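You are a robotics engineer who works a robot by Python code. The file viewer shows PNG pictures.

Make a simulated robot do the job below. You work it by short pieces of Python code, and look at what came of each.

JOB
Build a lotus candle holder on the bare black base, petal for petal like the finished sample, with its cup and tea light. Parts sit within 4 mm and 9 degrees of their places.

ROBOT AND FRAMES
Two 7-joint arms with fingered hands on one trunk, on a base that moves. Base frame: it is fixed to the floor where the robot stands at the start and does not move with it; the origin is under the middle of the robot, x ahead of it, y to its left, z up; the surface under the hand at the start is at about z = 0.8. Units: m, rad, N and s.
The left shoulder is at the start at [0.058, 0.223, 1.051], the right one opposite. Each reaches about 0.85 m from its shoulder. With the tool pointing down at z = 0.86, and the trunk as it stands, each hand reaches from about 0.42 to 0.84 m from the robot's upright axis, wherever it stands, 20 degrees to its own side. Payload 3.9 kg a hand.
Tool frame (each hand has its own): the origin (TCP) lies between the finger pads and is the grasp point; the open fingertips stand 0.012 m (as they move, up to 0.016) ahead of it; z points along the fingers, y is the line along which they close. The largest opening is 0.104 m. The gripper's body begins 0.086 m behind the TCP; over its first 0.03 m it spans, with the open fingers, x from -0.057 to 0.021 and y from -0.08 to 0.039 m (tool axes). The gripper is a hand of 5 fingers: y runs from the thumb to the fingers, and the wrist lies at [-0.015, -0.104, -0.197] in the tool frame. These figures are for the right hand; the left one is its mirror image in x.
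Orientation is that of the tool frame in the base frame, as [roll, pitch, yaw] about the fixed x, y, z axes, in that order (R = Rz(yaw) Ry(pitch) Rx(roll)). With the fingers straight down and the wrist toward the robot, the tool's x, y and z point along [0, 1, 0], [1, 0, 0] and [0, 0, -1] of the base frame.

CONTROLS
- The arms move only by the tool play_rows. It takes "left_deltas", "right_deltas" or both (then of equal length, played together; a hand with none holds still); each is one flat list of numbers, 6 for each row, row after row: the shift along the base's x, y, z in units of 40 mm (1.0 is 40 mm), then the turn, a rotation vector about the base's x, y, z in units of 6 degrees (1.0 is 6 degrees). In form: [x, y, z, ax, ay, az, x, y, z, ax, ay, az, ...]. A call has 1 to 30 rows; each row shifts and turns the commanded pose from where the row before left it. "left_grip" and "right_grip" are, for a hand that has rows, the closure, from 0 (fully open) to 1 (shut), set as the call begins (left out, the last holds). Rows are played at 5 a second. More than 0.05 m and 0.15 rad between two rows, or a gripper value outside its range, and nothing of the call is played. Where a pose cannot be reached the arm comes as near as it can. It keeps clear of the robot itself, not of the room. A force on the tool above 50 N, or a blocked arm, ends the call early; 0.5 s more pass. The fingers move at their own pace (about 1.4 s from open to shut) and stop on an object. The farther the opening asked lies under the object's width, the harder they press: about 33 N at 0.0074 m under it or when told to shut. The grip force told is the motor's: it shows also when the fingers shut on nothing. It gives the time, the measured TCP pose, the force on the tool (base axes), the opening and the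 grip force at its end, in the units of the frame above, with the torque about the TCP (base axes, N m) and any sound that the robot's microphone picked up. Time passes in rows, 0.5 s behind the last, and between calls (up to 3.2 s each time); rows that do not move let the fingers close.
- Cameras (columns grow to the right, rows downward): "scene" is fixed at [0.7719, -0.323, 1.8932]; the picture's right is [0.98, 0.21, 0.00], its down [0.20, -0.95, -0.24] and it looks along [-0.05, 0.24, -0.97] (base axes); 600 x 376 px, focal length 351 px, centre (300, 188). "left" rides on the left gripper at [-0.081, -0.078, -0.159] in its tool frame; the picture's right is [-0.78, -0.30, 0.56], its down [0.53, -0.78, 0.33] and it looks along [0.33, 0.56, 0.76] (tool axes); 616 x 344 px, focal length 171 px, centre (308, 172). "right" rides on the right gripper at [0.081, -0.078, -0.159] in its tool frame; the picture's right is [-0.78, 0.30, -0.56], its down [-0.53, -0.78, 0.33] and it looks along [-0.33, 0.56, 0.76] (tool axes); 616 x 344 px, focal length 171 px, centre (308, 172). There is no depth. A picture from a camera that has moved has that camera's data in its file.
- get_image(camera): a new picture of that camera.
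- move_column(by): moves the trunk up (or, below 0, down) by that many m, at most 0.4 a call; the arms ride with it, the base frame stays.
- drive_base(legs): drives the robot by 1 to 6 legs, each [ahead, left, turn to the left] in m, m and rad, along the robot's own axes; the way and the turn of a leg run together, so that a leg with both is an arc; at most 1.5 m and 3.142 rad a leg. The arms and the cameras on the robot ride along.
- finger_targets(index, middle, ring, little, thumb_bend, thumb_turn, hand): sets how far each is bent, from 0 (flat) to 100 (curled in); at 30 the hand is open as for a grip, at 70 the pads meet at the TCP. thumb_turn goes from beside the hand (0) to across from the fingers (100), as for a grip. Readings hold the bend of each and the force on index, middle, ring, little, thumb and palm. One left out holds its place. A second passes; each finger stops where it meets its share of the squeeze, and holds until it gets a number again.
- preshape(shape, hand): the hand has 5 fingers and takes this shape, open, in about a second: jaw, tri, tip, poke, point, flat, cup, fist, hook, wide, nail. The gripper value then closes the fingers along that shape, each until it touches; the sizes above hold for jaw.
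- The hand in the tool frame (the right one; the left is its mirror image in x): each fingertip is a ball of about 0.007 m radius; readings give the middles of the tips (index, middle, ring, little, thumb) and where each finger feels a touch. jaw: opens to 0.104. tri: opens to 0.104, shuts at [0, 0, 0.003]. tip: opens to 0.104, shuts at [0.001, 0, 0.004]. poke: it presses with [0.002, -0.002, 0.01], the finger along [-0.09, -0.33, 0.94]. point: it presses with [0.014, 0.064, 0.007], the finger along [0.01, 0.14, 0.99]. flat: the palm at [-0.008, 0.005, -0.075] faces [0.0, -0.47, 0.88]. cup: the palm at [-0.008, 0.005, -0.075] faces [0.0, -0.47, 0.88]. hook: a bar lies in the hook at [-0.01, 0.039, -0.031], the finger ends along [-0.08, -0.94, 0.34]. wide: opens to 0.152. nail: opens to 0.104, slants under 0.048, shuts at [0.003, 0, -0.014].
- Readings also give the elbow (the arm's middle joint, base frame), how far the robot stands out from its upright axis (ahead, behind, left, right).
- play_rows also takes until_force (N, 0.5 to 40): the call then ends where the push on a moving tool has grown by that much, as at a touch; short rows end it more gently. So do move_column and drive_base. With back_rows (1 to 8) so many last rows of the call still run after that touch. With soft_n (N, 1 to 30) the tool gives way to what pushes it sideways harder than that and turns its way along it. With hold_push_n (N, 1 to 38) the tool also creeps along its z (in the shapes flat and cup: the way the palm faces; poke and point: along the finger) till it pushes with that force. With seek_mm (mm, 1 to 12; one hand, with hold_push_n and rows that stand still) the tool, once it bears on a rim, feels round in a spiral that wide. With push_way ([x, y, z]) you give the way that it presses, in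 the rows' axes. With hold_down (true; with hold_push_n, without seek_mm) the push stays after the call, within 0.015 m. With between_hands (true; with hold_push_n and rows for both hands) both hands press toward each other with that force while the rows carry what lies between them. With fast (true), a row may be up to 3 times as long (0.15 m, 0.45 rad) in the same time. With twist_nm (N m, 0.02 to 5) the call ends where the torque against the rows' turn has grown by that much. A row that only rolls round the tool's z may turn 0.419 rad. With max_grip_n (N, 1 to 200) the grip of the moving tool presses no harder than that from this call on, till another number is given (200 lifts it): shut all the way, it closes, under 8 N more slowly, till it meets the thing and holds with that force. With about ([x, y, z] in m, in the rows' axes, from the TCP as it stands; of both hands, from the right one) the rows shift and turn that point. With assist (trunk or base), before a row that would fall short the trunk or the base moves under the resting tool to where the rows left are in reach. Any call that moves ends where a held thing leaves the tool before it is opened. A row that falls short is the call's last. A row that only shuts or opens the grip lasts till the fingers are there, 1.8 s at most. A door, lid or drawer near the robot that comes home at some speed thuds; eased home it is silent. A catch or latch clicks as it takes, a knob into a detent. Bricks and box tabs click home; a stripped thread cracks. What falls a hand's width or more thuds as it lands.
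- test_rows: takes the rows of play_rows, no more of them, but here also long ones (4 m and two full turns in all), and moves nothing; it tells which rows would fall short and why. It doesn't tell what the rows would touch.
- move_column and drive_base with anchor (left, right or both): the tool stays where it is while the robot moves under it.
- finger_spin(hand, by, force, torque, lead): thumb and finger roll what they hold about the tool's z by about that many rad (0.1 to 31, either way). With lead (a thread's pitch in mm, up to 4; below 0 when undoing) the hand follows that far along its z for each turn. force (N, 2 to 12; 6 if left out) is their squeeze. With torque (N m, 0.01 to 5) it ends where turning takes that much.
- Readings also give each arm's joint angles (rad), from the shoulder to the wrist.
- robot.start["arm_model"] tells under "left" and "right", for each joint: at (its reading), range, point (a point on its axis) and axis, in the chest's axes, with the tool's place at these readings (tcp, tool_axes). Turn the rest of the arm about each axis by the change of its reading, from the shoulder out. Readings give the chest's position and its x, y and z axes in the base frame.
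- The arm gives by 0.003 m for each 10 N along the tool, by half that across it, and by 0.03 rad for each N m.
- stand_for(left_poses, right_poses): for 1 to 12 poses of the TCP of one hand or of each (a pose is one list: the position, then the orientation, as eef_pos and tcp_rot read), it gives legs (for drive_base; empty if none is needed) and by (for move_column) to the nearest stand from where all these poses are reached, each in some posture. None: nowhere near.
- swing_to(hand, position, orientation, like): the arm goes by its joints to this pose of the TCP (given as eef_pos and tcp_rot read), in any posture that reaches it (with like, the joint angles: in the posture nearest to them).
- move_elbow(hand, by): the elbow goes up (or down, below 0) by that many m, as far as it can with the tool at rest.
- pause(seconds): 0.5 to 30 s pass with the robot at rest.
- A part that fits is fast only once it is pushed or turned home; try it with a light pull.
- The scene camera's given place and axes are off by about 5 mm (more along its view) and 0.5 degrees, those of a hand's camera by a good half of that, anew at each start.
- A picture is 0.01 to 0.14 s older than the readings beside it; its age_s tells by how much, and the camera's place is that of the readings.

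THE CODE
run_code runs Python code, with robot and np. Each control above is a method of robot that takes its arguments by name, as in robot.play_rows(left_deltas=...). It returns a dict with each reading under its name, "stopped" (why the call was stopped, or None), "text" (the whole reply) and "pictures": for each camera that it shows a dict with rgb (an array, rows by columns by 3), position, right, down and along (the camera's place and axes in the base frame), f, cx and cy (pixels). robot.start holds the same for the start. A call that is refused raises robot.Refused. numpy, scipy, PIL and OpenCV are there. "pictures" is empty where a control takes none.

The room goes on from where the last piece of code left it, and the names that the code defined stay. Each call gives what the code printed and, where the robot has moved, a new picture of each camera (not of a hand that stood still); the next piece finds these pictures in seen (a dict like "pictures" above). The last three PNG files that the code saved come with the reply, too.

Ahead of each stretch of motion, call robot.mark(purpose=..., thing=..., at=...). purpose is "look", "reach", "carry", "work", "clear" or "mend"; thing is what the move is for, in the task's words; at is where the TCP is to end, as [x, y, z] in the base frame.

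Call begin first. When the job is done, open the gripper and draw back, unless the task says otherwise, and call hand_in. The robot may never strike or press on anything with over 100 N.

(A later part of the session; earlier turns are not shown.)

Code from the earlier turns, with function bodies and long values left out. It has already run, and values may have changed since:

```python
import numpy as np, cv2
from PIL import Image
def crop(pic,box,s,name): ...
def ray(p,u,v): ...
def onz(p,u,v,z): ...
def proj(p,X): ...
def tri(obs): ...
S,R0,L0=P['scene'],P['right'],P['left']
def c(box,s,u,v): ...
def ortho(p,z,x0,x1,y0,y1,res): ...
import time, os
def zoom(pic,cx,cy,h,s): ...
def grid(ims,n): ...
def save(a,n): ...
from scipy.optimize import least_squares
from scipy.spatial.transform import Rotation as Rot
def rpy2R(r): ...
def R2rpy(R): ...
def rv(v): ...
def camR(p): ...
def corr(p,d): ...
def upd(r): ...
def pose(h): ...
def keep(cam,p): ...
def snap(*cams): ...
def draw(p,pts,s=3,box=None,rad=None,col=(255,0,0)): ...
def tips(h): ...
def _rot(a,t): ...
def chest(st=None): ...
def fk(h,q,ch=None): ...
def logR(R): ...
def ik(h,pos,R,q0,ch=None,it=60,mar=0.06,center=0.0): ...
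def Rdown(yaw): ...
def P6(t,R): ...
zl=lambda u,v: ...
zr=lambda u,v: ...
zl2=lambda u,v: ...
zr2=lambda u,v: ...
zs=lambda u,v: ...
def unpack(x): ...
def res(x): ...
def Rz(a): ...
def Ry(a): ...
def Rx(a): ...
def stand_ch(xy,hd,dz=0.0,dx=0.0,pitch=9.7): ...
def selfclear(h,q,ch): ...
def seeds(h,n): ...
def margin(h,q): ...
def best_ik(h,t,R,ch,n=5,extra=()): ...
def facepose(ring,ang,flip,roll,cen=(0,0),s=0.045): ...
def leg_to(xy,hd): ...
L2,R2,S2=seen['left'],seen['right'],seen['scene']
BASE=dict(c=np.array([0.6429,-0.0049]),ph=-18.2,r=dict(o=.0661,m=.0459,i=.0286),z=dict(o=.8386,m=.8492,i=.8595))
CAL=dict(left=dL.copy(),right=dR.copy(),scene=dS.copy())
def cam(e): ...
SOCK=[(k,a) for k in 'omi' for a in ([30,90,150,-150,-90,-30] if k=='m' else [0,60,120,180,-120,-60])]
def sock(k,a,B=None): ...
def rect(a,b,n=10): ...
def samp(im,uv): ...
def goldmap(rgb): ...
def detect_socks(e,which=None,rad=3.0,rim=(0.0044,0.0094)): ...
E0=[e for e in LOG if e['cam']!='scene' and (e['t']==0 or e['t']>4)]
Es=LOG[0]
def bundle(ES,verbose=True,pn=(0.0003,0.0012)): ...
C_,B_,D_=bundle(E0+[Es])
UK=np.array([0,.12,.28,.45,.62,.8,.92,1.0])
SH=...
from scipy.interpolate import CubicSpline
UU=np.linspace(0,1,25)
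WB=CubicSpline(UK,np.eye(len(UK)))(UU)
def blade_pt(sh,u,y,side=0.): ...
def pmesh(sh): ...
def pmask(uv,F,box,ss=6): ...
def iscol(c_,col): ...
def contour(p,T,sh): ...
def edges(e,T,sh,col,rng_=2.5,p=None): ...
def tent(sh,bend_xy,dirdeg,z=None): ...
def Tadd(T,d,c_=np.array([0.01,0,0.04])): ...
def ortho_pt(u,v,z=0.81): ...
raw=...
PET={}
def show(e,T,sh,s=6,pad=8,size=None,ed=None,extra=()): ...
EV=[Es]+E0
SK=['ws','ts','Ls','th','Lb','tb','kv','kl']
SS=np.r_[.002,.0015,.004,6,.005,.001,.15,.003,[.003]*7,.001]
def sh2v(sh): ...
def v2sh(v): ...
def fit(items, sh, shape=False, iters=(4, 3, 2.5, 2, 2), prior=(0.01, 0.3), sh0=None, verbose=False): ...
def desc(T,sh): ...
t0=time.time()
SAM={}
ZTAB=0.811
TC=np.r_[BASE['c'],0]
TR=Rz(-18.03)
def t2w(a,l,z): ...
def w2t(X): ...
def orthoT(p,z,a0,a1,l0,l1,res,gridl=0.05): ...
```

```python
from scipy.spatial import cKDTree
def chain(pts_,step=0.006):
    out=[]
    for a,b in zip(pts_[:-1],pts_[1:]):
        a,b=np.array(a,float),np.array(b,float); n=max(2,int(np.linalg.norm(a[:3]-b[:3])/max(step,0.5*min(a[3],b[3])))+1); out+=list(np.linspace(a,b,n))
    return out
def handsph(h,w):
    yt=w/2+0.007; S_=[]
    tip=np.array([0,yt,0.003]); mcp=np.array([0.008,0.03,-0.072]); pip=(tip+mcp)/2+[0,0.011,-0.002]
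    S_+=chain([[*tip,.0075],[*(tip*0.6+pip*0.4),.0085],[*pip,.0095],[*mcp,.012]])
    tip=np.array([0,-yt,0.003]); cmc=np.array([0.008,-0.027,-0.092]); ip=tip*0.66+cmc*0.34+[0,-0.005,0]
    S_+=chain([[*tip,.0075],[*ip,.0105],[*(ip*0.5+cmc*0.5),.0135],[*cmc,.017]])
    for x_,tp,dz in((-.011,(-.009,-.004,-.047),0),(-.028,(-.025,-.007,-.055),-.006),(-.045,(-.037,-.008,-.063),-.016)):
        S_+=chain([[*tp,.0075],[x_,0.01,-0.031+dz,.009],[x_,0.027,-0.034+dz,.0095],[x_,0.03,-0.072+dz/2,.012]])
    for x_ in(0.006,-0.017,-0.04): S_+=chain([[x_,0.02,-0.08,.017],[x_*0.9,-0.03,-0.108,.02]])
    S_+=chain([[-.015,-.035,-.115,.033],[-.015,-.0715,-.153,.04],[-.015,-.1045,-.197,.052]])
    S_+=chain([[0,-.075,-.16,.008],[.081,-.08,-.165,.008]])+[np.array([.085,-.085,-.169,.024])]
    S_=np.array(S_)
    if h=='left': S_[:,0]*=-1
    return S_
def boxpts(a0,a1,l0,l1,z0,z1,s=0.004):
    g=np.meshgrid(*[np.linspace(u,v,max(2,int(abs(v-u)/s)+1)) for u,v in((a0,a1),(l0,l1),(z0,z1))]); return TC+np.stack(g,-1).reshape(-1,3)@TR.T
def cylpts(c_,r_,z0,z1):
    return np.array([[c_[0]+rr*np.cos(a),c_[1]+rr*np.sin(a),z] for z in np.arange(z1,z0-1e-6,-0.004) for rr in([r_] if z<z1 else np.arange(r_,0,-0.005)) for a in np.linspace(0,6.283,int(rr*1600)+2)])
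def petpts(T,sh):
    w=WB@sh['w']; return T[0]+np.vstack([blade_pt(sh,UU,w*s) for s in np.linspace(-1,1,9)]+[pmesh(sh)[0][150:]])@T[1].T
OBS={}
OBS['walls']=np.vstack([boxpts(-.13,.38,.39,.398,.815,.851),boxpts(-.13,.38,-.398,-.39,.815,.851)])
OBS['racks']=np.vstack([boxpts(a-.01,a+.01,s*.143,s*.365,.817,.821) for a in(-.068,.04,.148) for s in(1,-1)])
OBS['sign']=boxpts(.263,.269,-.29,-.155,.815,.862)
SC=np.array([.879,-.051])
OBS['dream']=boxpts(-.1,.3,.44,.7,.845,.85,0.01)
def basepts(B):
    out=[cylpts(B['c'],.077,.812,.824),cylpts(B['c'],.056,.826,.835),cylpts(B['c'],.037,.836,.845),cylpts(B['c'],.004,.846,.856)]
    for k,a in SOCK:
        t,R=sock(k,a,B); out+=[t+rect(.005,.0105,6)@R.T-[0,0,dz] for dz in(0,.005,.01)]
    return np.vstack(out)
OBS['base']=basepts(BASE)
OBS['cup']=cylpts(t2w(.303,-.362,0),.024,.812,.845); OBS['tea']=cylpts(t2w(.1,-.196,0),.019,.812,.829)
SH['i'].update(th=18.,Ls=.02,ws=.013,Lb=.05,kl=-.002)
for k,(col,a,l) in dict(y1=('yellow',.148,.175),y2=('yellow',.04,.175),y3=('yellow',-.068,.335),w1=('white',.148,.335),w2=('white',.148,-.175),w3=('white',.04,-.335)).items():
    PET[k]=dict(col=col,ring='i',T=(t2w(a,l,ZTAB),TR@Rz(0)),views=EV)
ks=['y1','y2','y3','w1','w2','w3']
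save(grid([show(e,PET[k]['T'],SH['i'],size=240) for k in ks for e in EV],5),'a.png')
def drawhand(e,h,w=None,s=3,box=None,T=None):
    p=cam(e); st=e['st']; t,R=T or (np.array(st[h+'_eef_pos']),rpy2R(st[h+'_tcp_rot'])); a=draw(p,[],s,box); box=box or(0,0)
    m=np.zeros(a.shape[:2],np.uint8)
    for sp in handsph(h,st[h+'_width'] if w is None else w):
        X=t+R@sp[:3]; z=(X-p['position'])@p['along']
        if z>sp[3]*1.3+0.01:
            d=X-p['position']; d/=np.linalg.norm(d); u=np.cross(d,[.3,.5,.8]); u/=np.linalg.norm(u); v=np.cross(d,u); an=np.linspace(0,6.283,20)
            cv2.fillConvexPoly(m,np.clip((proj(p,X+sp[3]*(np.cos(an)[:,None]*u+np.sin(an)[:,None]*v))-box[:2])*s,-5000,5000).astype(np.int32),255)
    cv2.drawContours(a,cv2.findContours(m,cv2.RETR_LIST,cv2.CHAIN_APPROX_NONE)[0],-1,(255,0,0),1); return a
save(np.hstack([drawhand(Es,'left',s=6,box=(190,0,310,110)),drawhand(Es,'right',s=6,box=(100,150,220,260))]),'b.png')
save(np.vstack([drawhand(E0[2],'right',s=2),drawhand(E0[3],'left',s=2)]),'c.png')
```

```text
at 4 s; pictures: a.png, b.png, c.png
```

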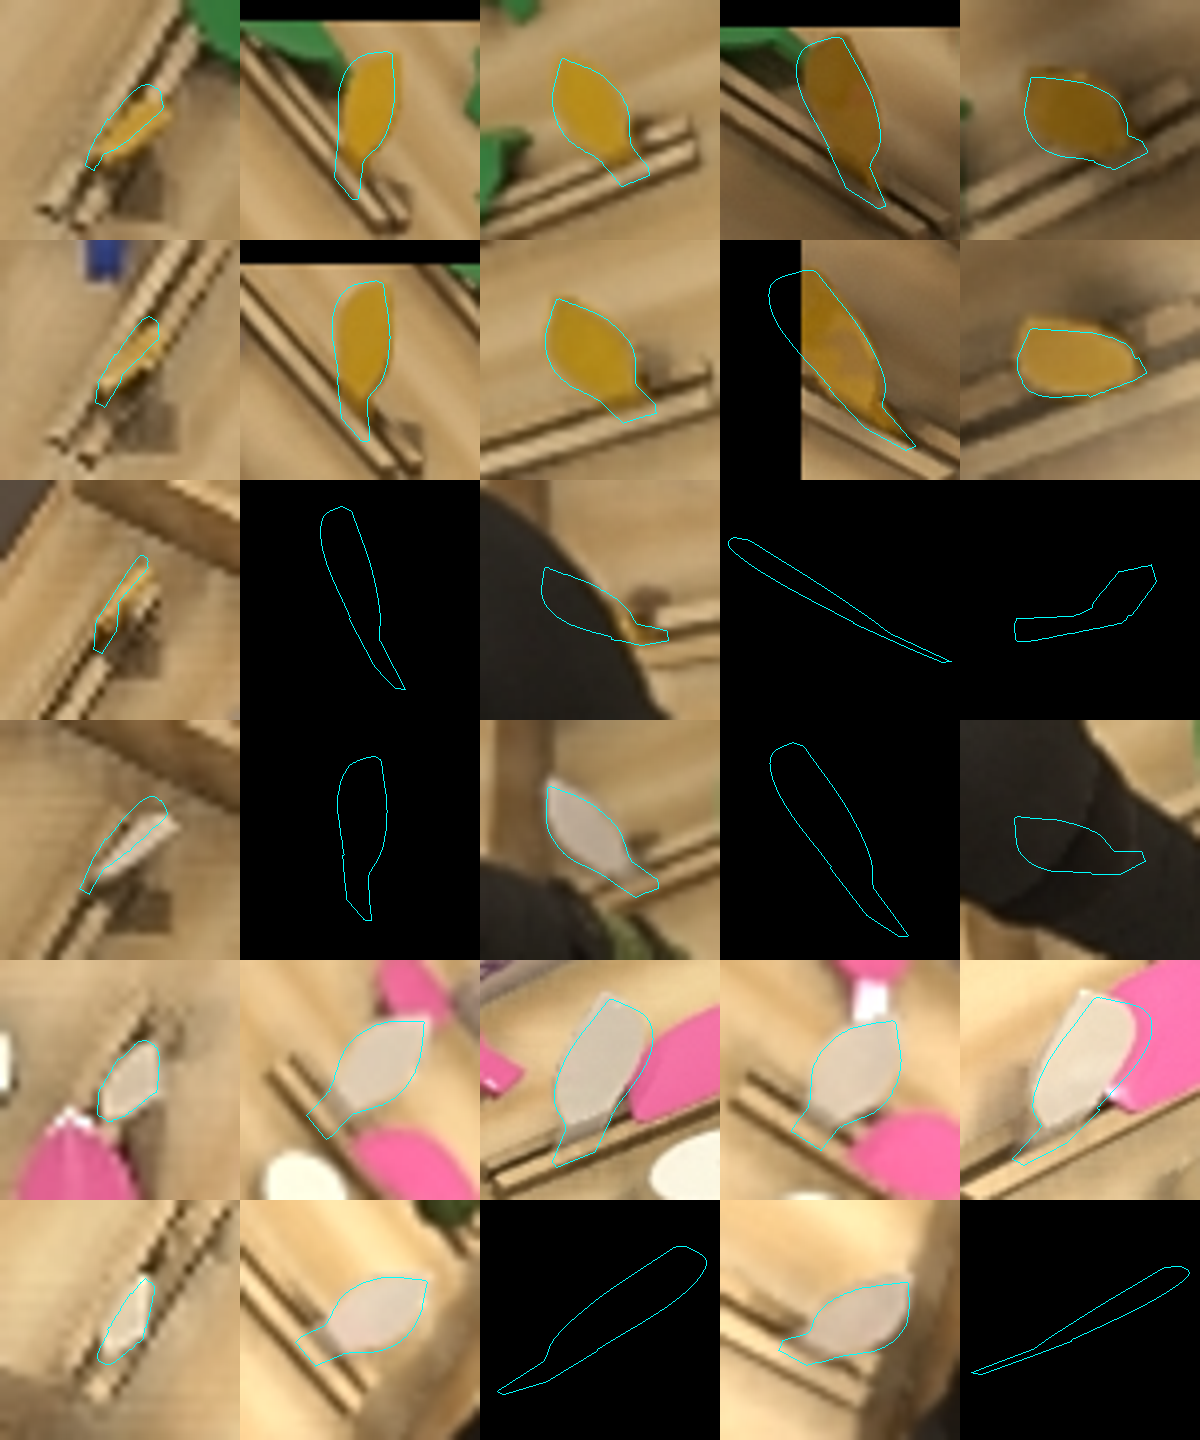

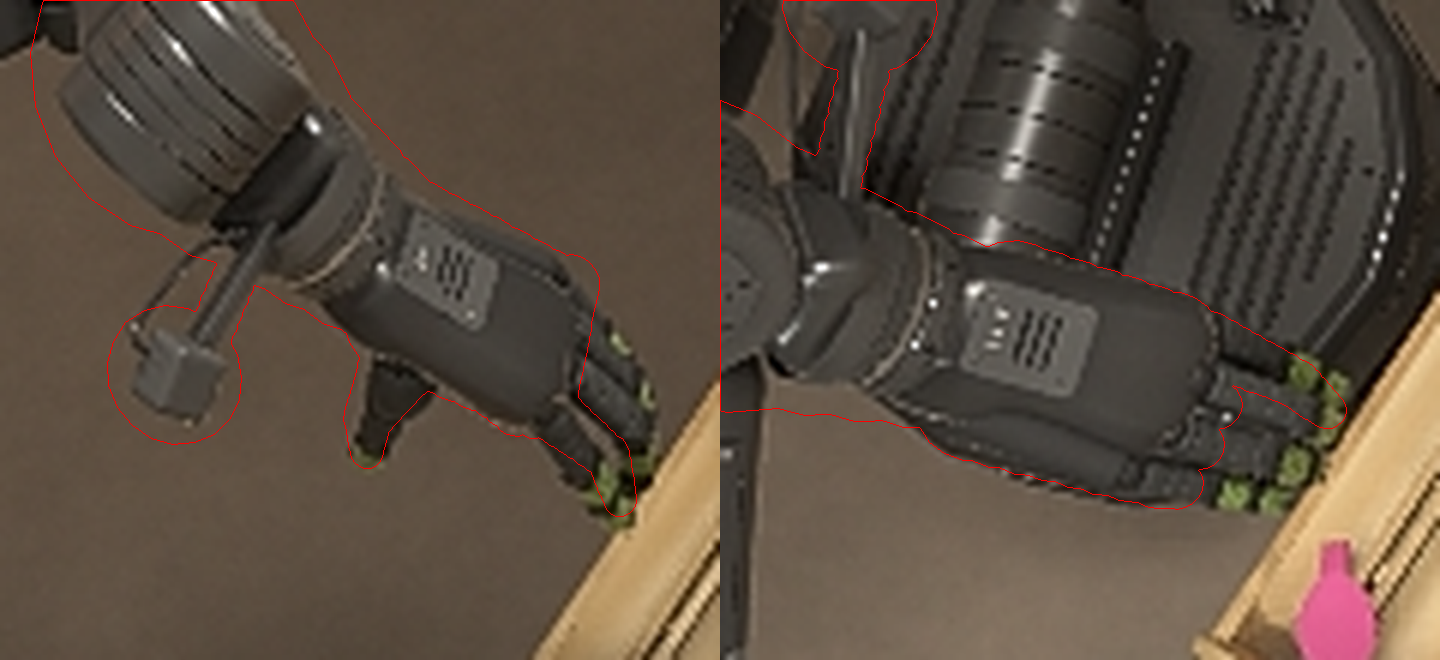

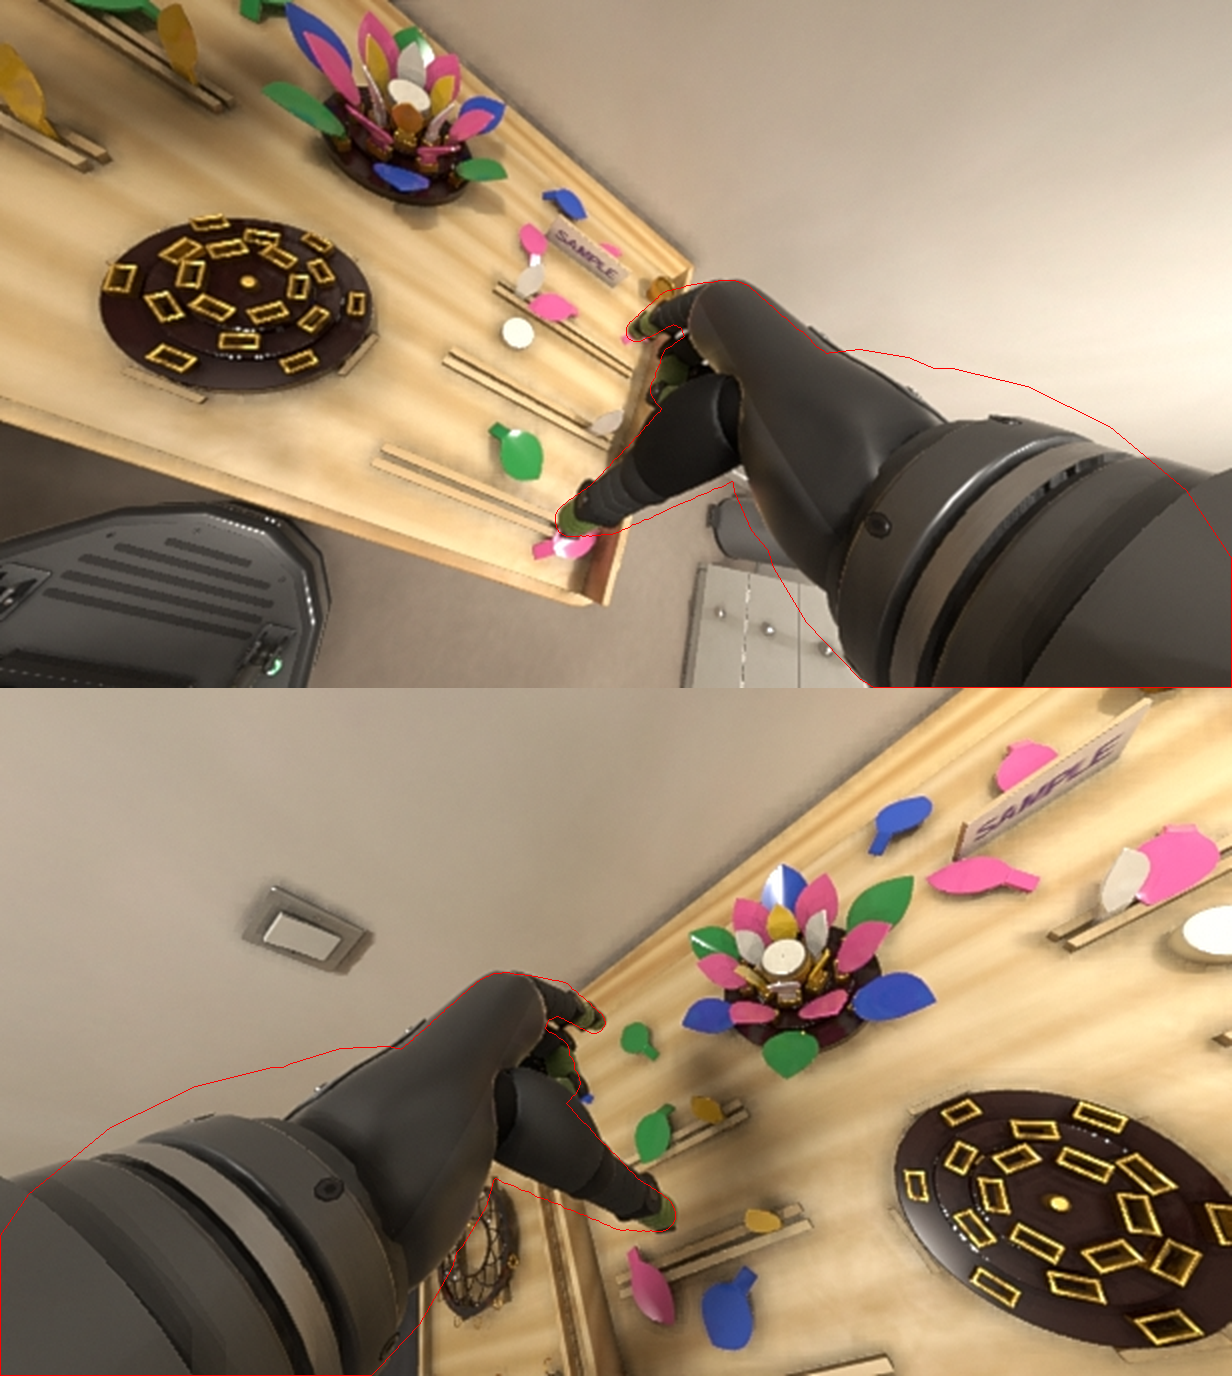

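```python
for r_ in 'om': SH[r_].update(ws=.013,ts=.003,tb=.0015,kv=0.,Ls=.0205)
SH['o']['th']=55.; SH['m']['th']=39.
for key,it in SAM.items():
    fit([it],SH[it['ring']],iters=(3,2),prior=(0.004,0.05)); T=it['T']; print(key,desc(T,SH[it['ring']]),it['n'], 'r %.4f'%np.linalg.norm(T[0][:2]-SC))
for k,it in PET.items():
    if it['ring']!='i': fit([it],SH[it['ring']],iters=(2,2))
OBS['sample']=np.vstack([petpts(it['T'],SH[it['ring']]) for it in SAM.values()]+[cylpts(SC,.045,.86,.92),cylpts(SC,.077,.812,.825)])
def Tmul(A,B): return A[0]+A[1]@B[0],A[1]@B[1]
def Tinv(A): return -A[1].T@A[0],A[1].T
def grasp_edge(h,ring,flip,gam,u=0.44):
    sh=SH[ring]; g=np.radians(gam); z=np.array([np.sin(g),0,-np.cos(g)]); xo=np.array([np.cos(g),0,np.sin(g)])
    x_=xo*(1 if flip==0 else -1)*(1 if h=='right' else -1); R=np.stack([x_,np.cross(z,x_),z],1)
    return blade_pt(sh,u,0.)-0.003*z,R
DEPTH=0.016
def seat(k,a):
    t,R=sock(k,a); return t-[0,0,DEPTH],R
def tree(skip=(),add=()):
    L=[(k,v) for k,v in OBS.items() if k not in skip]+[(k,petpts(it['T'],SH[it['ring']])) for k,it in PET.items() if k not in skip]+list(add)
    return cKDTree(np.vstack([v for k,v in L])),np.concatenate([[k]*len(v) for k,v in L])
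def clear(h,T,w,tr,floor=True):
    S_=handsph(h,w); X=T[0]+S_[:,:3]@T[1].T; d,j=tr[0].query(X); d=d-S_[:,3]; i=d.argmin()
    fl=(X[:,2]-S_[:,3]-ZTAB)[(S_[:,2]<-0.008)].min()
    return (d[i],tr[1][j[i]]) if d[i]<fl or not floor else (fl,'floor')
WID=dict(o=.046,m=.039,i=.03)
ch=chest()
for k,it in PET.items():
    if it['ring']=='i': continue
    tr=tree([k])
    for h in('left','right'):
        for f in(0,1):
            row=[]
            for gam in((0,15,30) if it['ring']=='o' else (15,30,45)):
                T=Tmul(it['T'],grasp_edge(h,it['ring'],f,gam)); c_,nm=clear(h,T,WID[it['ring']]+0.012,tr)
                row.append('g%2d cl %3.0f %-6s ik %5.2f'%(gam,c_*1000,nm,best_ik(h,*T,ch,6)[0]))
            print(k,h[0],f,' | '.join(row))
```

```text
('o', 0) bend [ 0.9426 -0.0366  0.8506] dir 12.2 beta -0.4 roll 3.1 zmin 0.8298 stem 0.8298 tip 0.8856 [47, 0, 7, 8, 28] r 0.0654
('o', 60) bend [0.9031 0.0122 0.8496] dir 76.8 beta -1.7 roll -2.4 zmin 0.8288 stem 0.8288 tip 0.8858 [51, 17, 45, 29, 44] r 0.0684
('o', 120) bend [ 0.8366 -0.0014  0.8515] dir 135.9 beta 3.2 roll 2.5 zmin 0.8307 stem 0.8307 tip 0.8833 [39, 0, 0, 4, 12] r 0.0641
('o', 180) bend [ 0.8145 -0.064   0.8527] dir -169.6 beta 2.5 roll 0.6 zmin 0.8320 stem 0.8320 tip 0.8851 [30, 2, 14, 2, 38] r 0.0649
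('o', -120) bend [ 0.8578 -0.1128  0.8515] dir -111.5 beta 0.2 roll -0.9 zmin 0.8309 stem 0.8309 tip 0.8860 [24, 0, 33, 13, 28] r 0.0653
('o', -60) bend [ 0.9217 -0.0982  0.8518] dir -50.9 beta 1.1 roll 0.3 zmin 0.8312 stem 0.8312 tip 0.8856 [30, 15, 15, 33, 11] r 0.0633
('m', 30) bend [ 0.9136 -0.0177  0.8582] dir 42.8 beta -7.5 roll 2.4 zmin 0.8374 stem 0.8374 tip 0.9083 [38, 18, 32, 33, 29] r 0.0507
('m', 90) bend [ 0.8706 -0.0046  0.8615] dir 99.0 beta -2.6 roll -4.4 zmin 0.8405 stem 0.8405 tip 0.9086 [38, 42, 20, 45, 12] r 0.0481
('m', 150) bend [ 0.8371 -0.0343  0.8633] dir 160.3 beta 0.6 roll -7.3 zmin 0.8422 stem 0.8422 tip 0.9081 [17, 18, 19, 11, 0] r 0.0450
('m', -150) bend [ 0.8443 -0.0795  0.8597] dir -136.9 beta -2.6 roll -0.7 zmin 0.8391 stem 0.8391 tip 0.9070 [6, 20, 28, 9, 18] r 0.0458
('m', -90) bend [ 0.8874 -0.0938  0.8605] dir -74.5 beta -1.1 roll 1.0 zmin 0.8399 stem 0.8399 tip 0.9068 [3, 37, 37, 47, 42] r 0.0440
('m', -30) bend [ 0.9222 -0.0664  0.859 ] dir -18.8 beta -5.4 roll -1.8 zmin 0.8383 stem 0.8383 tip 0.9079 [16, 18, 17, 22, 28] r 0.0478
b1 l 0 g 0 cl  -1 y3     ik  0.61 | g15 cl   2 racks  ik  0.37 | g30 cl   2 racks  ik  0.47
b1 l 1 g 0 cl -15 y3     ik  0.08 | g15 cl  -7 y3     ik  0.07 | g30 cl   2 racks  ik  0.11
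b1 r 0 g 0 cl   2 racks  ik -1.00 | g15 cl   2 racks  ik -1.00 | g30 cl   2 racks  ik -1.00
b1 r 1 g 0 cl -17 y3     ik -1.00 | g15 cl  -7 y3     ik -1.00 | g30 cl   2 racks  ik -1.00
b2 l 0 g 0 cl  -8 walls  ik -1.00 | g15 cl  -7 walls  ik -1.00 | g30 cl  -7 walls  ik -1.00
b2 l 1 g 0 cl -10 walls  ik -1.00 | g15 cl  -9 walls  ik -1.00 | g30 cl  -8 walls  ik -1.00
b2 r 0 g 0 cl  -7 walls  ik -1.00 | g15 cl  -8 walls  ik -1.00 | g30 cl  -9 walls  ik -1.00
b2 r 1 g 0 cl  -8 walls  ik -1.00 | g15 cl  -8 walls  ik -1.00 | g30 cl  -8 walls  ik -1.00
b3 l 0 g 0 cl  11 cup    ik -1.00 | g15 cl  16 floor  ik -1.00 | g30 cl  17 floor  ik -1.00
b3 l 1 g 0 cl   5 floor  ik -1.00 | g15 cl  15 floor  ik -1.00 | g30 cl  16 floor  ik -1.00
b3 r 0 g 0 cl  11 floor  ik -1.00 | g15 cl  14 floor  ik -1.00 | g30 cl  15 floor  ik -1.00
b3 r 1 g 0 cl   4 floor  ik -1.00 | g15 cl  17 floor  ik -1.00 | g30 cl  18 floor  ik -1.00
g1 l 0 g 0 cl   1 w1     ik  0.37 | g15 cl   2 racks  ik  0.14 | g30 cl   2 racks  ik -1.00
g1 l 1 g 0 cl  -8 w1     ik  0.42 | g15 cl  -5 w1     ik  0.16 | g30 cl   2 racks  ik  0.55
g1 r 0 g 0 cl   2 racks  ik -1.00 | g15 cl   2 racks  ik -1.00 | g30 cl   2 racks  ik -1.00
g1 r 1 g 0 cl   2 racks  ik -1.00 | g15 cl   2 racks  ik -1.00 | g30 cl   2 racks  ik -1.00
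g2 l 0 g 0 cl   9 floor  ik -1.00 | g15 cl  12 floor  ik -1.00 | g30 cl  14 floor  ik -1.00
g2 l 1 g 0 cl  -1 floor  ik -1.00 | g15 cl  14 floor  ik -1.00 | g30 cl  15 floor  ik -1.00
g2 r 0 g 0 cl  10 floor  ik -1.00 | g15 cl  13 floor  ik -1.00 | g30 cl  15 floor  ik -1.00
g2 r 1 g 0 cl  -1 floor  ik -1.00 | g15 cl  13 floor  ik -1.00 | g30 cl  14 floor  ik -1.00
g3 l 0 g 0 cl  -0 racks  ik -1.00 | g15 cl  -0 racks  ik -1.00 | g30 cl  -0 racks  ik -1.00
g3 l 1 g 0 cl  -4 p2     ik -1.00 | g15 cl  -0 racks  ik -1.00 | g30 cl  -0 racks  ik -1.00
g3 r 0 g 0 cl  -0 racks  ik  0.44 | g15 cl  -0 racks  ik  0.48 | g30 cl  -0 racks  ik  0.30
g3 r 1 g 0 cl  -0 racks  ik  0.23 | g15 cl  -0 racks  ik  0.18 | g30 cl  -0 racks  ik  0.16
p1 l 0 g15 cl  -6 racks  ik  0.32 | g30 cl  -6 racks  ik  0.49 | g45 cl  -6 racks  ik  0.70
p1 l 1 g15 cl  -6 racks  ik -1.41 | g30 cl  -6 racks  ik -1.10 | g45 cl  -6 racks  ik  0.13
p1 r 0 g15 cl  -6 racks  ik  0.15 | g30 cl  -6 racks  ik  0.06 | g45 cl  -6 racks  ik -1.00
p1 r 1 g15 cl  -6 racks  ik -1.00 | g30 cl  -6 racks  ik -1.00 | g45 cl  -6 racks  ik -1.00
p2 l 0 g15 cl  -8 walls  ik -1.00 | g30 cl  -3 walls  ik -1.00 | g45 cl   2 walls  ik -1.00
p2 l 1 g15 cl  -7 walls  ik -1.00 | g30 cl  -2 walls  ik -1.00 | g45 cl   4 walls  ik -1.00
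p2 r 0 g15 cl  -7 walls  ik  0.09 | g30 cl  -4 walls  ik  0.09 | g45 cl   0 walls  ik  0.10
p2 r 1 g15 cl  -8 walls  ik  0.47 | g30 cl   0 walls  ik  0.41 | g45 cl   5 walls  ik  0.25
p3 l 0 g15 cl  -8 w2     ik -1.00 | g30 cl  -4 w2     ik -1.00 | g45 cl   1 racks  ik -1.00
p3 l 1 g15 cl  -9 w2     ik  0.10 | g30 cl  -9 w2     ik -1.00 | g45 cl  -8 w2     ik -1.00
p3 r 0 g15 cl  -4 w2     ik  0.69 | g30 cl  -1 w2     ik  0.77 | g45 cl   1 racks  ik  0.78
p3 r 1 g15 cl  -8 w2     ik  0.06 | g30 cl   1 racks  ik  0.06 | g45 cl   1 racks  ik -1.00
p4 l 0 g15 cl  -6 sign   ik -1.00 | g30 cl  -7 sign   ik -1.00 | g45 cl  -8 sign   ik -1.00
p4 l 1 g15 cl -17 sample ik -1.00 | g30 cl  -8 sample ik -1.00 | g45 cl  -8 sign   ik -1.00
p4 r 0 g15 cl -12 sample ik -1.00 | g30 cl  -7 sign   ik -1.00 | g45 cl  -6 sign   ik -1.00
p4 r 1 g15 cl  -7 sign   ik -1.00 | g30 cl  -8 sign   ik -1.00 | g45 cl  -8 sign   ik -1.00
p5 l 0 g15 cl  -8 sample ik -1.00 | g30 cl  -7 sign   ik -1.00 | g45 cl  -7 sign   ik -1.00
p5 l 1 g15 cl  -9 sign   ik -1.00 | g30 cl -11 sign   ik -1.00 | g45 cl  -8 sign   ik -1.00
p5 r 0 g15 cl  -8 sign   ik  0.37 | g30 cl -10 sign   ik  0.76 | g45 cl  -7 sign   ik  0.47
p5 r 1 g15 cl  -8 sign   ik -1.00 | g30 cl  -9 sign   ik -1.00 | g45 cl  -8 sign   ik -1.00
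p6 l 0 g15 cl  -8 walls  ik -1.00 | g30 cl -10 walls  ik -1.00 | g45 cl  -9 walls  ik -1.00
p6 l 1 g15 cl  -8 walls  ik -1.00 | g30 cl  -8 walls  ik -1.00 | g45 cl  -8 walls  ik -1.00
p6 r 0 g15 cl  -7 walls  ik -1.00 | g30 cl  -7 walls  ik -1.00 | g45 cl  -7 walls  ik -1.00
p6 r 1 g15 cl -15 walls  ik -1.00 | g30 cl -10 walls  ik -1.00 | g45 cl  -8 walls  ik -1.00
at 4 s; pictures: none, as the robot has not moved
```

```python
DEPTH=0.0098
def grasp_neck(h,ring,flip,gam,d=0.0035,inn=0.0):
    sh=SH[ring]; g=np.radians(gam); z=np.array([np.sin(g),0,-np.cos(g)]); xo=np.array([np.cos(g),0,np.sin(g)])
    x_=xo*(1 if flip==0 else -1)*(1 if h=='right' else -1); R=np.stack([x_,np.cross(z,x_),z],1)
    return np.array([-inn,0,sh['Ls']-d])-0.003*z,R
ch=chest(); hd=-18.03
chF=stand_ch(t2w(-0.36,0,0)[:2],hd,-0.05,0.03,15)
for k,it in PET.items():
    if it['ring']=='i': continue
    tr=tree([k]); far=w2t(it['T'][0])[0]>0.19
    for h in(('left',) if w2t(it['T'][0])[1]>0 else ('right',)):
        for f in(0,1):
            row=[]
            for gam in(20,32,45):
                T=Tmul(it['T'],grasp_neck(h,it['ring'],f,gam)); c_,nm=clear(h,T,0.027,tr)
                row.append('g%2d cl %3.0f %-6s ik %5.2f %5.2f'%(gam,c_*1000,nm,best_ik(h,*T,ch,6)[0],best_ik(h,*T,chF,6)[0]))
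            print(k,h[0],f,' | '.join(row))
full={s:petpts(seat(*s),SH[s[0]]) for s in SOCK}
chU=stand_ch(t2w(-0.46,0,0)[:2],hd,0.12,0,5)
for s in SOCK[:12]:
    add=[(str(s2),v) for s2,v in full.items() if s2!=s and (s2[0]=='o' or s2[0]==s[0])]; tr=tree([],add)
    for f in(0,1):
        row=[]
        for gam in(20,32,45):
            T=Tmul(seat(*s),grasp_neck('right',s[0],f,gam)); T=(T[0]+[0,0,0.002],T[1]); c_,nm=clear('right',T,0.02,tr)
            row.append('g%2d cl %3.0f %-12s ik %5.2f %5.2f'%(gam,c_*1000,nm,best_ik('right',*T,ch,8)[0],best_ik('right',*T,chU,8)[0]))
        print(s,f,' | '.join(row))
```

```text
b1 l 0 g20 cl  -1 racks  ik  0.55  0.42 | g32 cl  -1 racks  ik  0.51  0.36 | g45 cl  -1 racks  ik  0.27  0.38
b1 l 1 g20 cl  -1 racks  ik  0.12 -1.00 | g32 cl  -1 racks  ik  0.18 -1.00 | g45 cl  -1 racks  ik  0.27 -1.00
b2 l 0 g20 cl  -0 walls  ik -1.00 -1.00 | g32 cl   6 walls  ik -1.00 -1.00 | g45 cl  13 walls  ik -1.00  0.06
b2 l 1 g20 cl  -2 walls  ik -1.00  0.35 | g32 cl   9 walls  ik -1.00  0.67 | g45 cl  16 floor  ik -1.00  0.42
b3 r 0 g20 cl  16 floor  ik -1.00 -1.00 | g32 cl  17 floor  ik -1.00 -1.00 | g45 cl  18 floor  ik -1.00 -1.00
b3 r 1 g20 cl  18 floor  ik -1.00  0.35 | g32 cl  19 floor  ik -1.00  0.79 | g45 cl  19 floor  ik -1.00  0.38
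g1 l 0 g20 cl   7 racks  ik -1.00  0.42 | g32 cl   7 racks  ik -1.00  0.35 | g45 cl   7 racks  ik -1.00  0.20
g1 l 1 g20 cl   7 racks  ik  0.68  0.17 | g32 cl   7 racks  ik  0.60  0.46 | g45 cl   7 racks  ik  0.47  0.37
g2 l 0 g20 cl  15 floor  ik -1.00 -1.00 | g32 cl  17 floor  ik -1.00 -1.00 | g45 cl  17 floor  ik -1.00  0.06
g2 l 1 g20 cl  17 floor  ik -1.00 -1.00 | g32 cl  18 floor  ik -1.00  0.59 | g45 cl  18 floor  ik -1.00  0.70
g3 r 0 g20 cl  14 racks  ik  0.47  0.48 | g32 cl  14 racks  ik  0.34  0.41 | g45 cl  14 racks  ik  0.28  0.37
g3 r 1 g20 cl  14 racks  ik  0.17 -1.00 | g32 cl  14 racks  ik  0.18 -1.00 | g45 cl  13 racks  ik  0.22 -1.00
p1 l 0 g20 cl  -5 racks  ik  0.48  0.08 | g32 cl  -5 racks  ik  0.63  0.22 | g45 cl  -5 racks  ik  0.68  0.38
p1 l 1 g20 cl  -5 racks  ik -1.25  0.07 | g32 cl  -5 racks  ik -0.97  0.07 | g45 cl  -5 racks  ik  0.14 -1.00
p2 r 0 g20 cl  -1 racks  ik  0.06  0.29 | g32 cl  -1 racks  ik  0.12  0.13 | g45 cl  -1 racks  ik  0.12  0.06
p2 r 1 g20 cl  -1 racks  ik  0.38  0.32 | g32 cl  -1 racks  ik  0.52  0.19 | g45 cl  -1 racks  ik  0.35 -1.00
p3 r 0 g20 cl  -4 racks  ik  0.44  0.27 | g32 cl  -4 racks  ik  0.26  0.36 | g45 cl  -4 racks  ik  0.93  0.48
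p3 r 1 g20 cl  -4 racks  ik  0.11  0.07 | g32 cl  -4 racks  ik  0.07  0.06 | g45 cl  -4 racks  ik -1.00  0.08
p4 r 0 g20 cl -10 sample ik -1.00  0.06 | g32 cl  -7 sign   ik -1.00  0.08 | g45 cl   3 sign   ik  0.24 -1.00
p4 r 1 g20 cl  -7 sign   ik -1.00 -1.00 | g32 cl   2 sign   ik -1.00 -1.00 | g45 cl   4 sign   ik -1.00  0.16
p5 r 0 g20 cl  -6 sign   ik  0.86  0.74 | g32 cl   6 sign   ik  0.63  0.90 | g45 cl  14 floor  ik -1.00  0.79
p5 r 1 g20 cl  -9 sign   ik -1.00  0.21 | g32 cl  -8 sign   ik -1.00  0.18 | g45 cl  -7 sign   ik -1.00  0.15
p6 r 0 g20 cl  -8 walls  ik -1.00 -1.00 | g32 cl  -5 walls  ik -1.00 -1.00 | g45 cl   1 walls  ik -1.00  0.08
p6 r 1 g20 cl  -9 cup    ik -1.00  0.20 | g32 cl  -3 cup    ik -1.00  0.46 | g45 cl   9 walls  ik -1.00  0.41
('o', 0) 0 g20 cl   4 base         ik  0.24  0.26 | g32 cl  -0 base         ik  0.25  0.25 | g45 cl  -9 base         ik  0.21  0.21
('o', 0) 1 g20 cl   4 base         ik  0.74  0.83 | g32 cl   4 base         ik  0.22  0.52 | g45 cl   2 base         ik  0.45  0.60
('o', 60) 0 g20 cl   4 base         ik  0.45  0.37 | g32 cl  -0 base         ik  0.48  0.21 | g45 cl  -9 base         ik  0.22  0.06
('o', 60) 1 g20 cl   4 base         ik  0.65  0.63 | g32 cl   4 base         ik  0.78  0.74 | g45 cl   2 base         ik  0.33  0.85
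('o', 120) 0 g20 cl   4 base         ik  0.44  0.54 | g32 cl  -0 base         ik  0.46  0.59 | g45 cl  -9 base         ik  0.25  0.68
('o', 120) 1 g20 cl   4 base         ik  0.18  0.24 | g32 cl   4 base         ik  0.23  0.29 | g45 cl   2 base         ik  0.24  0.29
('o', 180) 0 g20 cl   4 base         ik  0.39  0.84 | g32 cl  -0 base         ik  0.68  0.57 | g45 cl  -9 base         ik  0.56  0.66
('o', 180) 1 g20 cl   4 base         ik  0.17  0.23 | g32 cl   4 base         ik  0.09  0.12 | g45 cl   2 base         ik -1.00 -1.00
('o', -120) 0 g20 cl   4 base         ik  0.28  0.30 | g32 cl  -0 base         ik  0.12  0.18 | g45 cl  -9 base         ik -1.00 -1.00
('o', -120) 1 g20 cl   4 base         ik  0.39  0.32 | g32 cl   4 base         ik  0.25  0.19 | g45 cl   2 base         ik  0.14  0.11
('o', -60) 0 g20 cl   4 base         ik  0.06  0.15 | g32 cl  -0 base         ik  0.10  0.06 | g45 cl  -9 base         ik -1.00 -1.00
('o', -60) 1 g20 cl   4 base         ik  0.44  0.53 | g32 cl   4 base         ik  0.44  0.53 | g45 cl   2 base         ik  0.44  0.37
('m', 30) 0 g20 cl   3 ('m', -30)   ik  0.38  0.37 | g32 cl   4 ('m', -30)   ik -1.00  0.38 | g45 cl  -6 base         ik  0.24  0.30
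('m', 30) 1 g20 cl   4 ('m', 90)    ik  0.88  0.86 | g32 cl   4 base         ik  0.72  0.82 | g45 cl   2 base         ik  0.58  0.71
('m', 90) 0 g20 cl   3 ('m', 30)    ik  0.42  0.51 | g32 cl   4 ('m', 30)    ik  0.36  0.48 | g45 cl  -6 base         ik  0.32  0.49
('m', 90) 1 g20 cl   4 ('m', 150)   ik  0.45  0.47 | g32 cl   4 base         ik  0.48  0.61 | g45 cl   2 base         ik  0.65  0.52
('m', 150) 0 g20 cl   3 ('m', 90)    ik  0.61  0.70 | g32 cl   4 ('m', 90)    ik  0.72  0.83 | g45 cl  -6 base         ik  0.37  0.76
('m', 150) 1 g20 cl   4 ('m', -150)  ik  0.07  0.19 | g32 cl   4 base         ik  0.10  0.08 | g45 cl  -2 sample       ik -1.00 -1.00
('m', -150) 0 g20 cl   3 ('m', 150)   ik  0.57  0.68 | g32 cl   4 ('m', 150)   ik  0.39  0.42 | g45 cl  -6 base         ik  0.23  0.23
('m', -150) 1 g20 cl   4 ('m', -90)   ik -1.00  0.26 | g32 cl   4 base         ik  0.08  0.12 | g45 cl   2 base         ik -1.00 -1.00
('m', -90) 0 g20 cl   3 ('m', -150)  ik  0.19  0.20 | g32 cl   4 ('m', -150)  ik  0.06  0.06 | g45 cl  -6 base         ik -1.00 -1.00
('m', -90) 1 g20 cl   4 ('m', -30)   ik  0.48 -0.24 | g32 cl   4 base         ik  0.35  0.31 | g45 cl   2 base         ik -1.00  0.24
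('m', -30) 0 g20 cl   3 ('m', -90)   ik -1.00  0.19 | g32 cl   4 ('m', -90)   ik  0.11  0.14 | g45 cl  -6 base         ik  0.08  0.09
('m', -30) 1 g20 cl   4 ('m', 30)    ik  0.49  0.56 | g32 cl   4 base         ik  0.40  0.50 | g45 cl   2 base         ik  0.34  0.47
at 4 s; pictures: none, as the robot has not moved
```

```python
from scipy.spatial.transform import Slerp
def curve(Ts,blend=0.03,n=300):
    # dense flowing path through poses; corners rounded
    P_=np.array([T[0] for T in Ts]); Rs=Rot.from_matrix([T[1] for T in Ts])
    L=np.array([max(np.linalg.norm(P_[i+1]-P_[i]),0.3*np.linalg.norm((Rs[i+1]*Rs[i].inv()).as_rotvec()),1e-5) for i in range(len(Ts)-1)]); s=np.r_[0,np.cumsum(L)]
    sl=Slerp(s,Rs); at=lambda u:(np.array([np.interp(u,s,P_[:,k]) for k in range(3)]),sl(np.clip(u,0,s[-1])))
    out=[]
    for u in np.linspace(0,s[-1],n):
        j=np.abs(s-u).argmin(); b=min(blend,L[j-1]*.49,L[j]*.49) if 0<j<len(Ts)-1 else 0
        if abs(u-s[j])<b:
            t=(u-s[j]+b)/(2*b); A,B,C_=at(s[j]-b),at(s[j]),at(s[j]+b)
            p=(1-t)**2*A[0]+2*t*(1-t)*B[0]+t*t*C_[0]; r=Rot.from_rotvec((1-t)**2*(A[1]*B[1].inv()).as_rotvec()+t*t*(C_[1]*B[1].inv()).as_rotvec())*B[1]
        else: p,r=at(u)
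        out.append((p,r.as_matrix()))
    return out,s[-1]
def timing(N):
    v=np.minimum(1,np.minimum((np.arange(N)+0.7)/2.2,(N-np.arange(N)-0.5)/2.6)); return np.cumsum(v)/v.sum()
def nrows(L,step):
    for N in range(1,200):
        if np.diff(np.r_[0,timing(N)]).max()*L<=step: return N
def sample(cv,N):
    out=[]
    for f in timing(N)*(len(cv)-1):
        i=min(int(f),len(cv)-2); t=f-i; out.append((cv[i][0]*(1-t)+cv[i+1][0]*t,rv(logR(cv[i+1][1]@cv[i][1].T)*t)@cv[i][1]))
    return out
def torows(T0,Ps):
    rows=[]
    for T in Ps: rows+=list((T[0]-T0[0])/0.04)+list(logR(T[1]@T0[1].T)/np.radians(6)); T0=T
    return [float(v) for v in rows]
def gripv(w): return float(np.clip(1-w/0.104,0,1))
def plan(step=0.035,blend=0.03,nmin=1,**way):
    cvs={h:curve([pose(h)]+list(w),blend) for h,w in way.items()}; N=max([nrows(L,step) for _,L in cvs.values()]+[nmin])
    return {h:sample(cv,N) for h,(cv,L) in cvs.items()}
def brief(r,hs):
    for h in hs:
        print(h,'t',r['time_s'],'stop:',r['stopped'],'pos',r[h+'_eef_pos'],'F',r[h+'_force'],'w',r[h+'_width'],'gf',r[h+'_grasp_force'],'ff',r[h+'_finger forces'],'q',r[h+'_joint angles'])
    known=('time_s','left_','right_','trunk travel','robot x','stands out','chest ')
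    ex=[l for l in r['text'].split('\n') if l.strip() and not l.startswith(known)]
    if ex: print('   ',' | '.join(ex))
def test(Ps):
    out=[]
    N=len(next(iter(Ps.values())))
    r=robot.test_rows(**{h+'_deltas':torows(pose(h),p if N<=30 else [p[int(i)] for i in np.linspace(0,N-1,30)]) for h,p in Ps.items()}); return r['text']
def play(Ps,grip=None,quiet=False,**kw):
    N=len(next(iter(Ps.values()))); T0={h:pose(h) for h in Ps}; nch=(N+29)//30; cuts=np.linspace(0,N,nch+1).astype(int)
    for a,b in zip(cuts[:-1],cuts[1:]):
        args={h+'_deltas':torows(T0[h],p[a:b]) for h,p in Ps.items()}
        for h,w in (grip or {}).items(): args[h+'_grip']=gripv(w)
        r=upd(robot.play_rows(**args,**kw)); T0={h:p[b-1] for h,p in Ps.items()}
        if r['stopped']: break
    if not quiet:
        brief(r,Ps)
        for h,p in Ps.items(): t,R=pose(h); print('   err mm',np.round((t-p[-1][0])*1000,1),'deg',np.round(np.degrees(logR(R@p[-1][1].T)),2))
    return r
def pathclear(h,Ps,w,tr,held=None):
    out=[clear(h,T,w,tr) for T in Ps]; s='hand %s'%' '.join('%.0f'%(c_[0]*1000) for c_ in out)+' min:'+str(min(out,key=lambda c_:c_[0])[1])
    if held is not None: s+='\n  petal %s'%' '.join('%.0f'%(tr[0].query(T[0]+held@T[1].T)[0].min()*1000) for T in Ps)
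    return s
def up(T,dz=0,back=0): return T[0]+[0,0,dz]-T[1][:,2]*back,T[1]
def mark(p,thing,T): robot.mark(purpose=p,thing=thing,at=[float(v) for v in T[0]])
G=grasp_neck('right','o',1,40); Tp=Tmul(PET['g3']['T'],G)
Ps=plan(right=[up(Tp,0,0.04)]); print(len(Ps['right']),test(Ps)); print(pathclear('right',Ps['right'],0.03,tree()))
mark('reach','green petal',Tp)
r=play(Ps,grip=dict(right=0.032)); print(r['pictures'].keys(), r['right_fingertips'])
```

```text
8 every row is in reach
right fingertips at the last pose, as now bent (base frame): [[0.602, -0.267, 0.864], [0.545, -0.244, 0.915], [0.532, -0.255, 0.921], [0.524, -0.265, 0.926], [0.508, -0.195, 0.871]]
hand 177 158 135 109 80 53 37 31 min:g3
right t 6.8 stop: None pos [0.5544, -0.2328, 0.8707] F [-0.1, 0.5, 1.3] w 0.0322 gf 0.1 ff [0.0, 0.1, 0.0, 0.1, 0.0, 0.1] q [1.321, 1.108, -1.018, 2.321, -2.164, 1.628, -1.679]
    right joints allow a turn about the tool's z of: [5.061, -0.873]
   err mm [-3.3 -0.6  1.7] deg [-0.05  0.15  0.05]
dict_keys([]) [[0.0005, 0.0236, 0.0036], [-0.0085, -0.0039, -0.047], [-0.0256, -0.0072, -0.0553], [-0.0365, -0.0085, -0.0626], [-0.0002, -0.0241, 0.0029]]
at 7 s; pictures: scene, right
```

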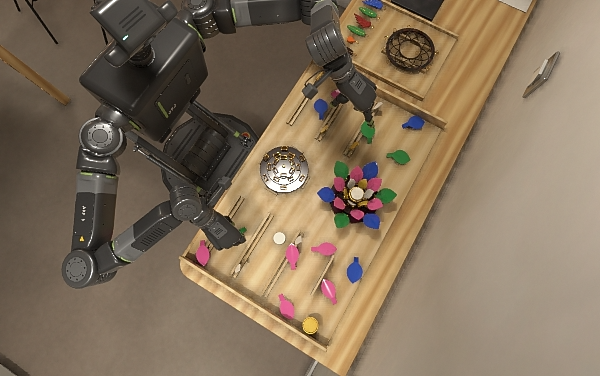

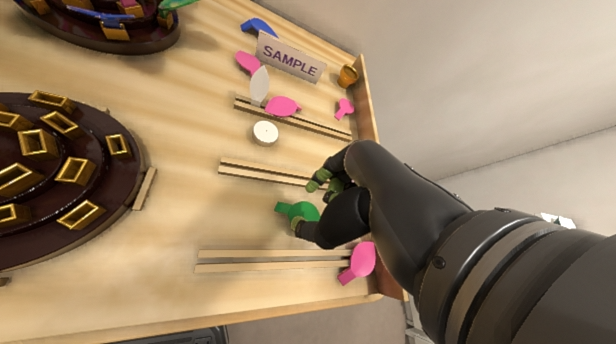

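```python
MOUNT={}
for h,p in(('left',L2),('right',R2)):
    e=[e for e in E0 if e['cam']==h][-1]; T=(np.array(e['st'][h+'_eef_pos']),rpy2R(e['st'][h+'_tcp_rot'])); MOUNT[h]=Tmul(Tinv(T),(np.array(p['position']),camR(p))); print(MOUNT[h])
def campose(e): return Tmul((np.array(e['p']['position']),camR(e['p'])),Tinv(MOUNT[e['cam']]))
e=keep('right',seen['right']); print(campose(e)[0],pose('right')[0],up(Tp,0,.04)[0])
def occmask(e,hs=None,grow=0.001):
    p=cam(e); m=np.zeros(p['rgb'].shape[:2],np.uint8); st=e['st']
    for h in hs or('left','right'):
        t,R=campose(e) if e['cam']==h else (np.array(st[h+'_eef_pos']),rpy2R(st[h+'_tcp_rot']))
        for sp in handsph(h,st[h+'_width']):
            X=t+R@sp[:3]; z=(X-p['position'])@p['along']
            if z>sp[3]*1.3+0.01:
                d=X-p['position']; d/=np.linalg.norm(d); u=np.cross(d,[.3,.5,.8]); u/=np.linalg.norm(u); v=np.cross(d,u); an=np.linspace(0,6.283,20)
                cv2.fillConvexPoly(m,np.clip(proj(p,X+(sp[3]+grow)*(np.cos(an)[:,None]*u+np.sin(an)[:,None]*v)),-5000,5000).astype(np.int32),1)
    return m.astype(np.float32)
e['socks']=detect_socks(e,rad=4); print({k:(np.round(v[0]-proj(cam(e),sock(*k)[0]),1),round(v[1],1)) for k,v in e['socks'].items()})
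ES=E0+[Es,e]
C_,B_,D_=bundle(ES)
CAL.update(C_); BASE.update(B_)
e['occ']=occmask(e)
it=PET['g3']; print(desc(it['T'],SH['o'])); it['views']=EV+[e]; fit([it],SH['o'],iters=(3,2,2)); print(desc(it['T'],SH['o']),it['n'],it['sd'])
save(np.hstack([show(e,it['T'],SH['o'],size=750,pad=20,ed=edges(e,it['T'],SH['o'],'green')),draw(cam(e),tips('right')[[0,4]],750/90,(265,160,355,250),0.007)]),'a.png')
save(draw(cam(e),[],6,(0,70,180,280)),'b.png')
```

```text
(array([-0.0821, -0.0771, -0.1577]), array([[-0.7753,  0.5358,  0.3344],
       [-0.2974, -0.7768,  0.5551],
       [ 0.5572,  0.3309,  0.7616]]))
(array([ 0.0796, -0.0781, -0.1605]), array([[-0.7756, -0.5356, -0.334 ],
       [ 0.2981, -0.7772,  0.5541],
       [-0.5564,  0.3302,  0.7625]]))
[ 0.5572 -0.2328  0.8702] [ 0.5544 -0.2328  0.8707] [ 0.5577 -0.2322  0.869 ]
{('o', 0): (array([ 1. , -0.5]), np.float64(4.3)), ('o', -120): (array([ 1.7, -0.9]), np.float64(6.9)), ('o', -60): (array([ 1.3, -0.6]), np.float64(6.7)), ('m', -90): (array([ 2.2, -0.8]), np.float64(6.4)), ('m', -30): (array([ 1.1, -0.5]), np.float64(6.9)), ('i', -60): (array([ 1.8, -0.9]), np.float64(6.5))}
rms 0.4285293305801744
{'left': array([ 0.001 , -0.0021, -0.0005,  0.0001, -0.0002, -0.0002]), 'right': array([-0.0027,  0.0002, -0.0001,  0.0021,  0.0018, -0.001 ]), 'scene': array([-0.0011, -0.0017, -0.0004,  0.0071, -0.0079, -0.0023])}
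{'c': array([ 0.6419, -0.005 ]), 'ph': np.float64(-18.009579993539283), 'r': {'o': np.float64(0.06580788665141117), 'm': np.float64(0.04540760628237778), 'i': np.float64(0.02844726150667477)}, 'z': {'o': np.float64(0.8401048039502447), 'm': np.float64(0.8500493759787595), 'i': np.float64(0.8600330276479581)}}
sd [0.0016 0.0016 0.0016 0.0025 0.0026 0.0027 0.0015 0.0013 0.0014 0.0023 0.0025 0.0027 0.0049 0.005  0.0046 0.0047 0.0047 0.0067 0.0014 0.0014 0.1549 0.0002
 0.0002 0.0001 0.0019 0.0019 0.0019]
[[-0.1 -0.  -0.   0.2 -1.3 -0.5]
 [ 0.1  0.   0.   0.1  0.2  0.2]
 [ 0.1 -0.1  0.1  0.5  1.4  0.2]
 [-0.1 -0.  -0.  -0.1 -0.2 -0.2]
 [-0.  -0.  -0.   0.1 -0.1 -0. ]
 [-0.1  0.1 -0.  -0.5  0.1  0.2]]
bend [ 0.558  -0.2279  0.8288] dir -128.2 beta 48.3 roll -3.5 zmin 0.8137 stem 0.8137 tip 0.8139
bend [ 0.5581 -0.2289  0.8273] dir -128.7 beta 48.1 roll -1.4 zmin 0.8123 stem 0.8123 tip 0.8126 [53, 11, 0, 52, 0, 24] [0.0004 0.0004 0.0011 0.0147 0.0202 0.0073]
at 7 s; pictures: a.png, b.png
```

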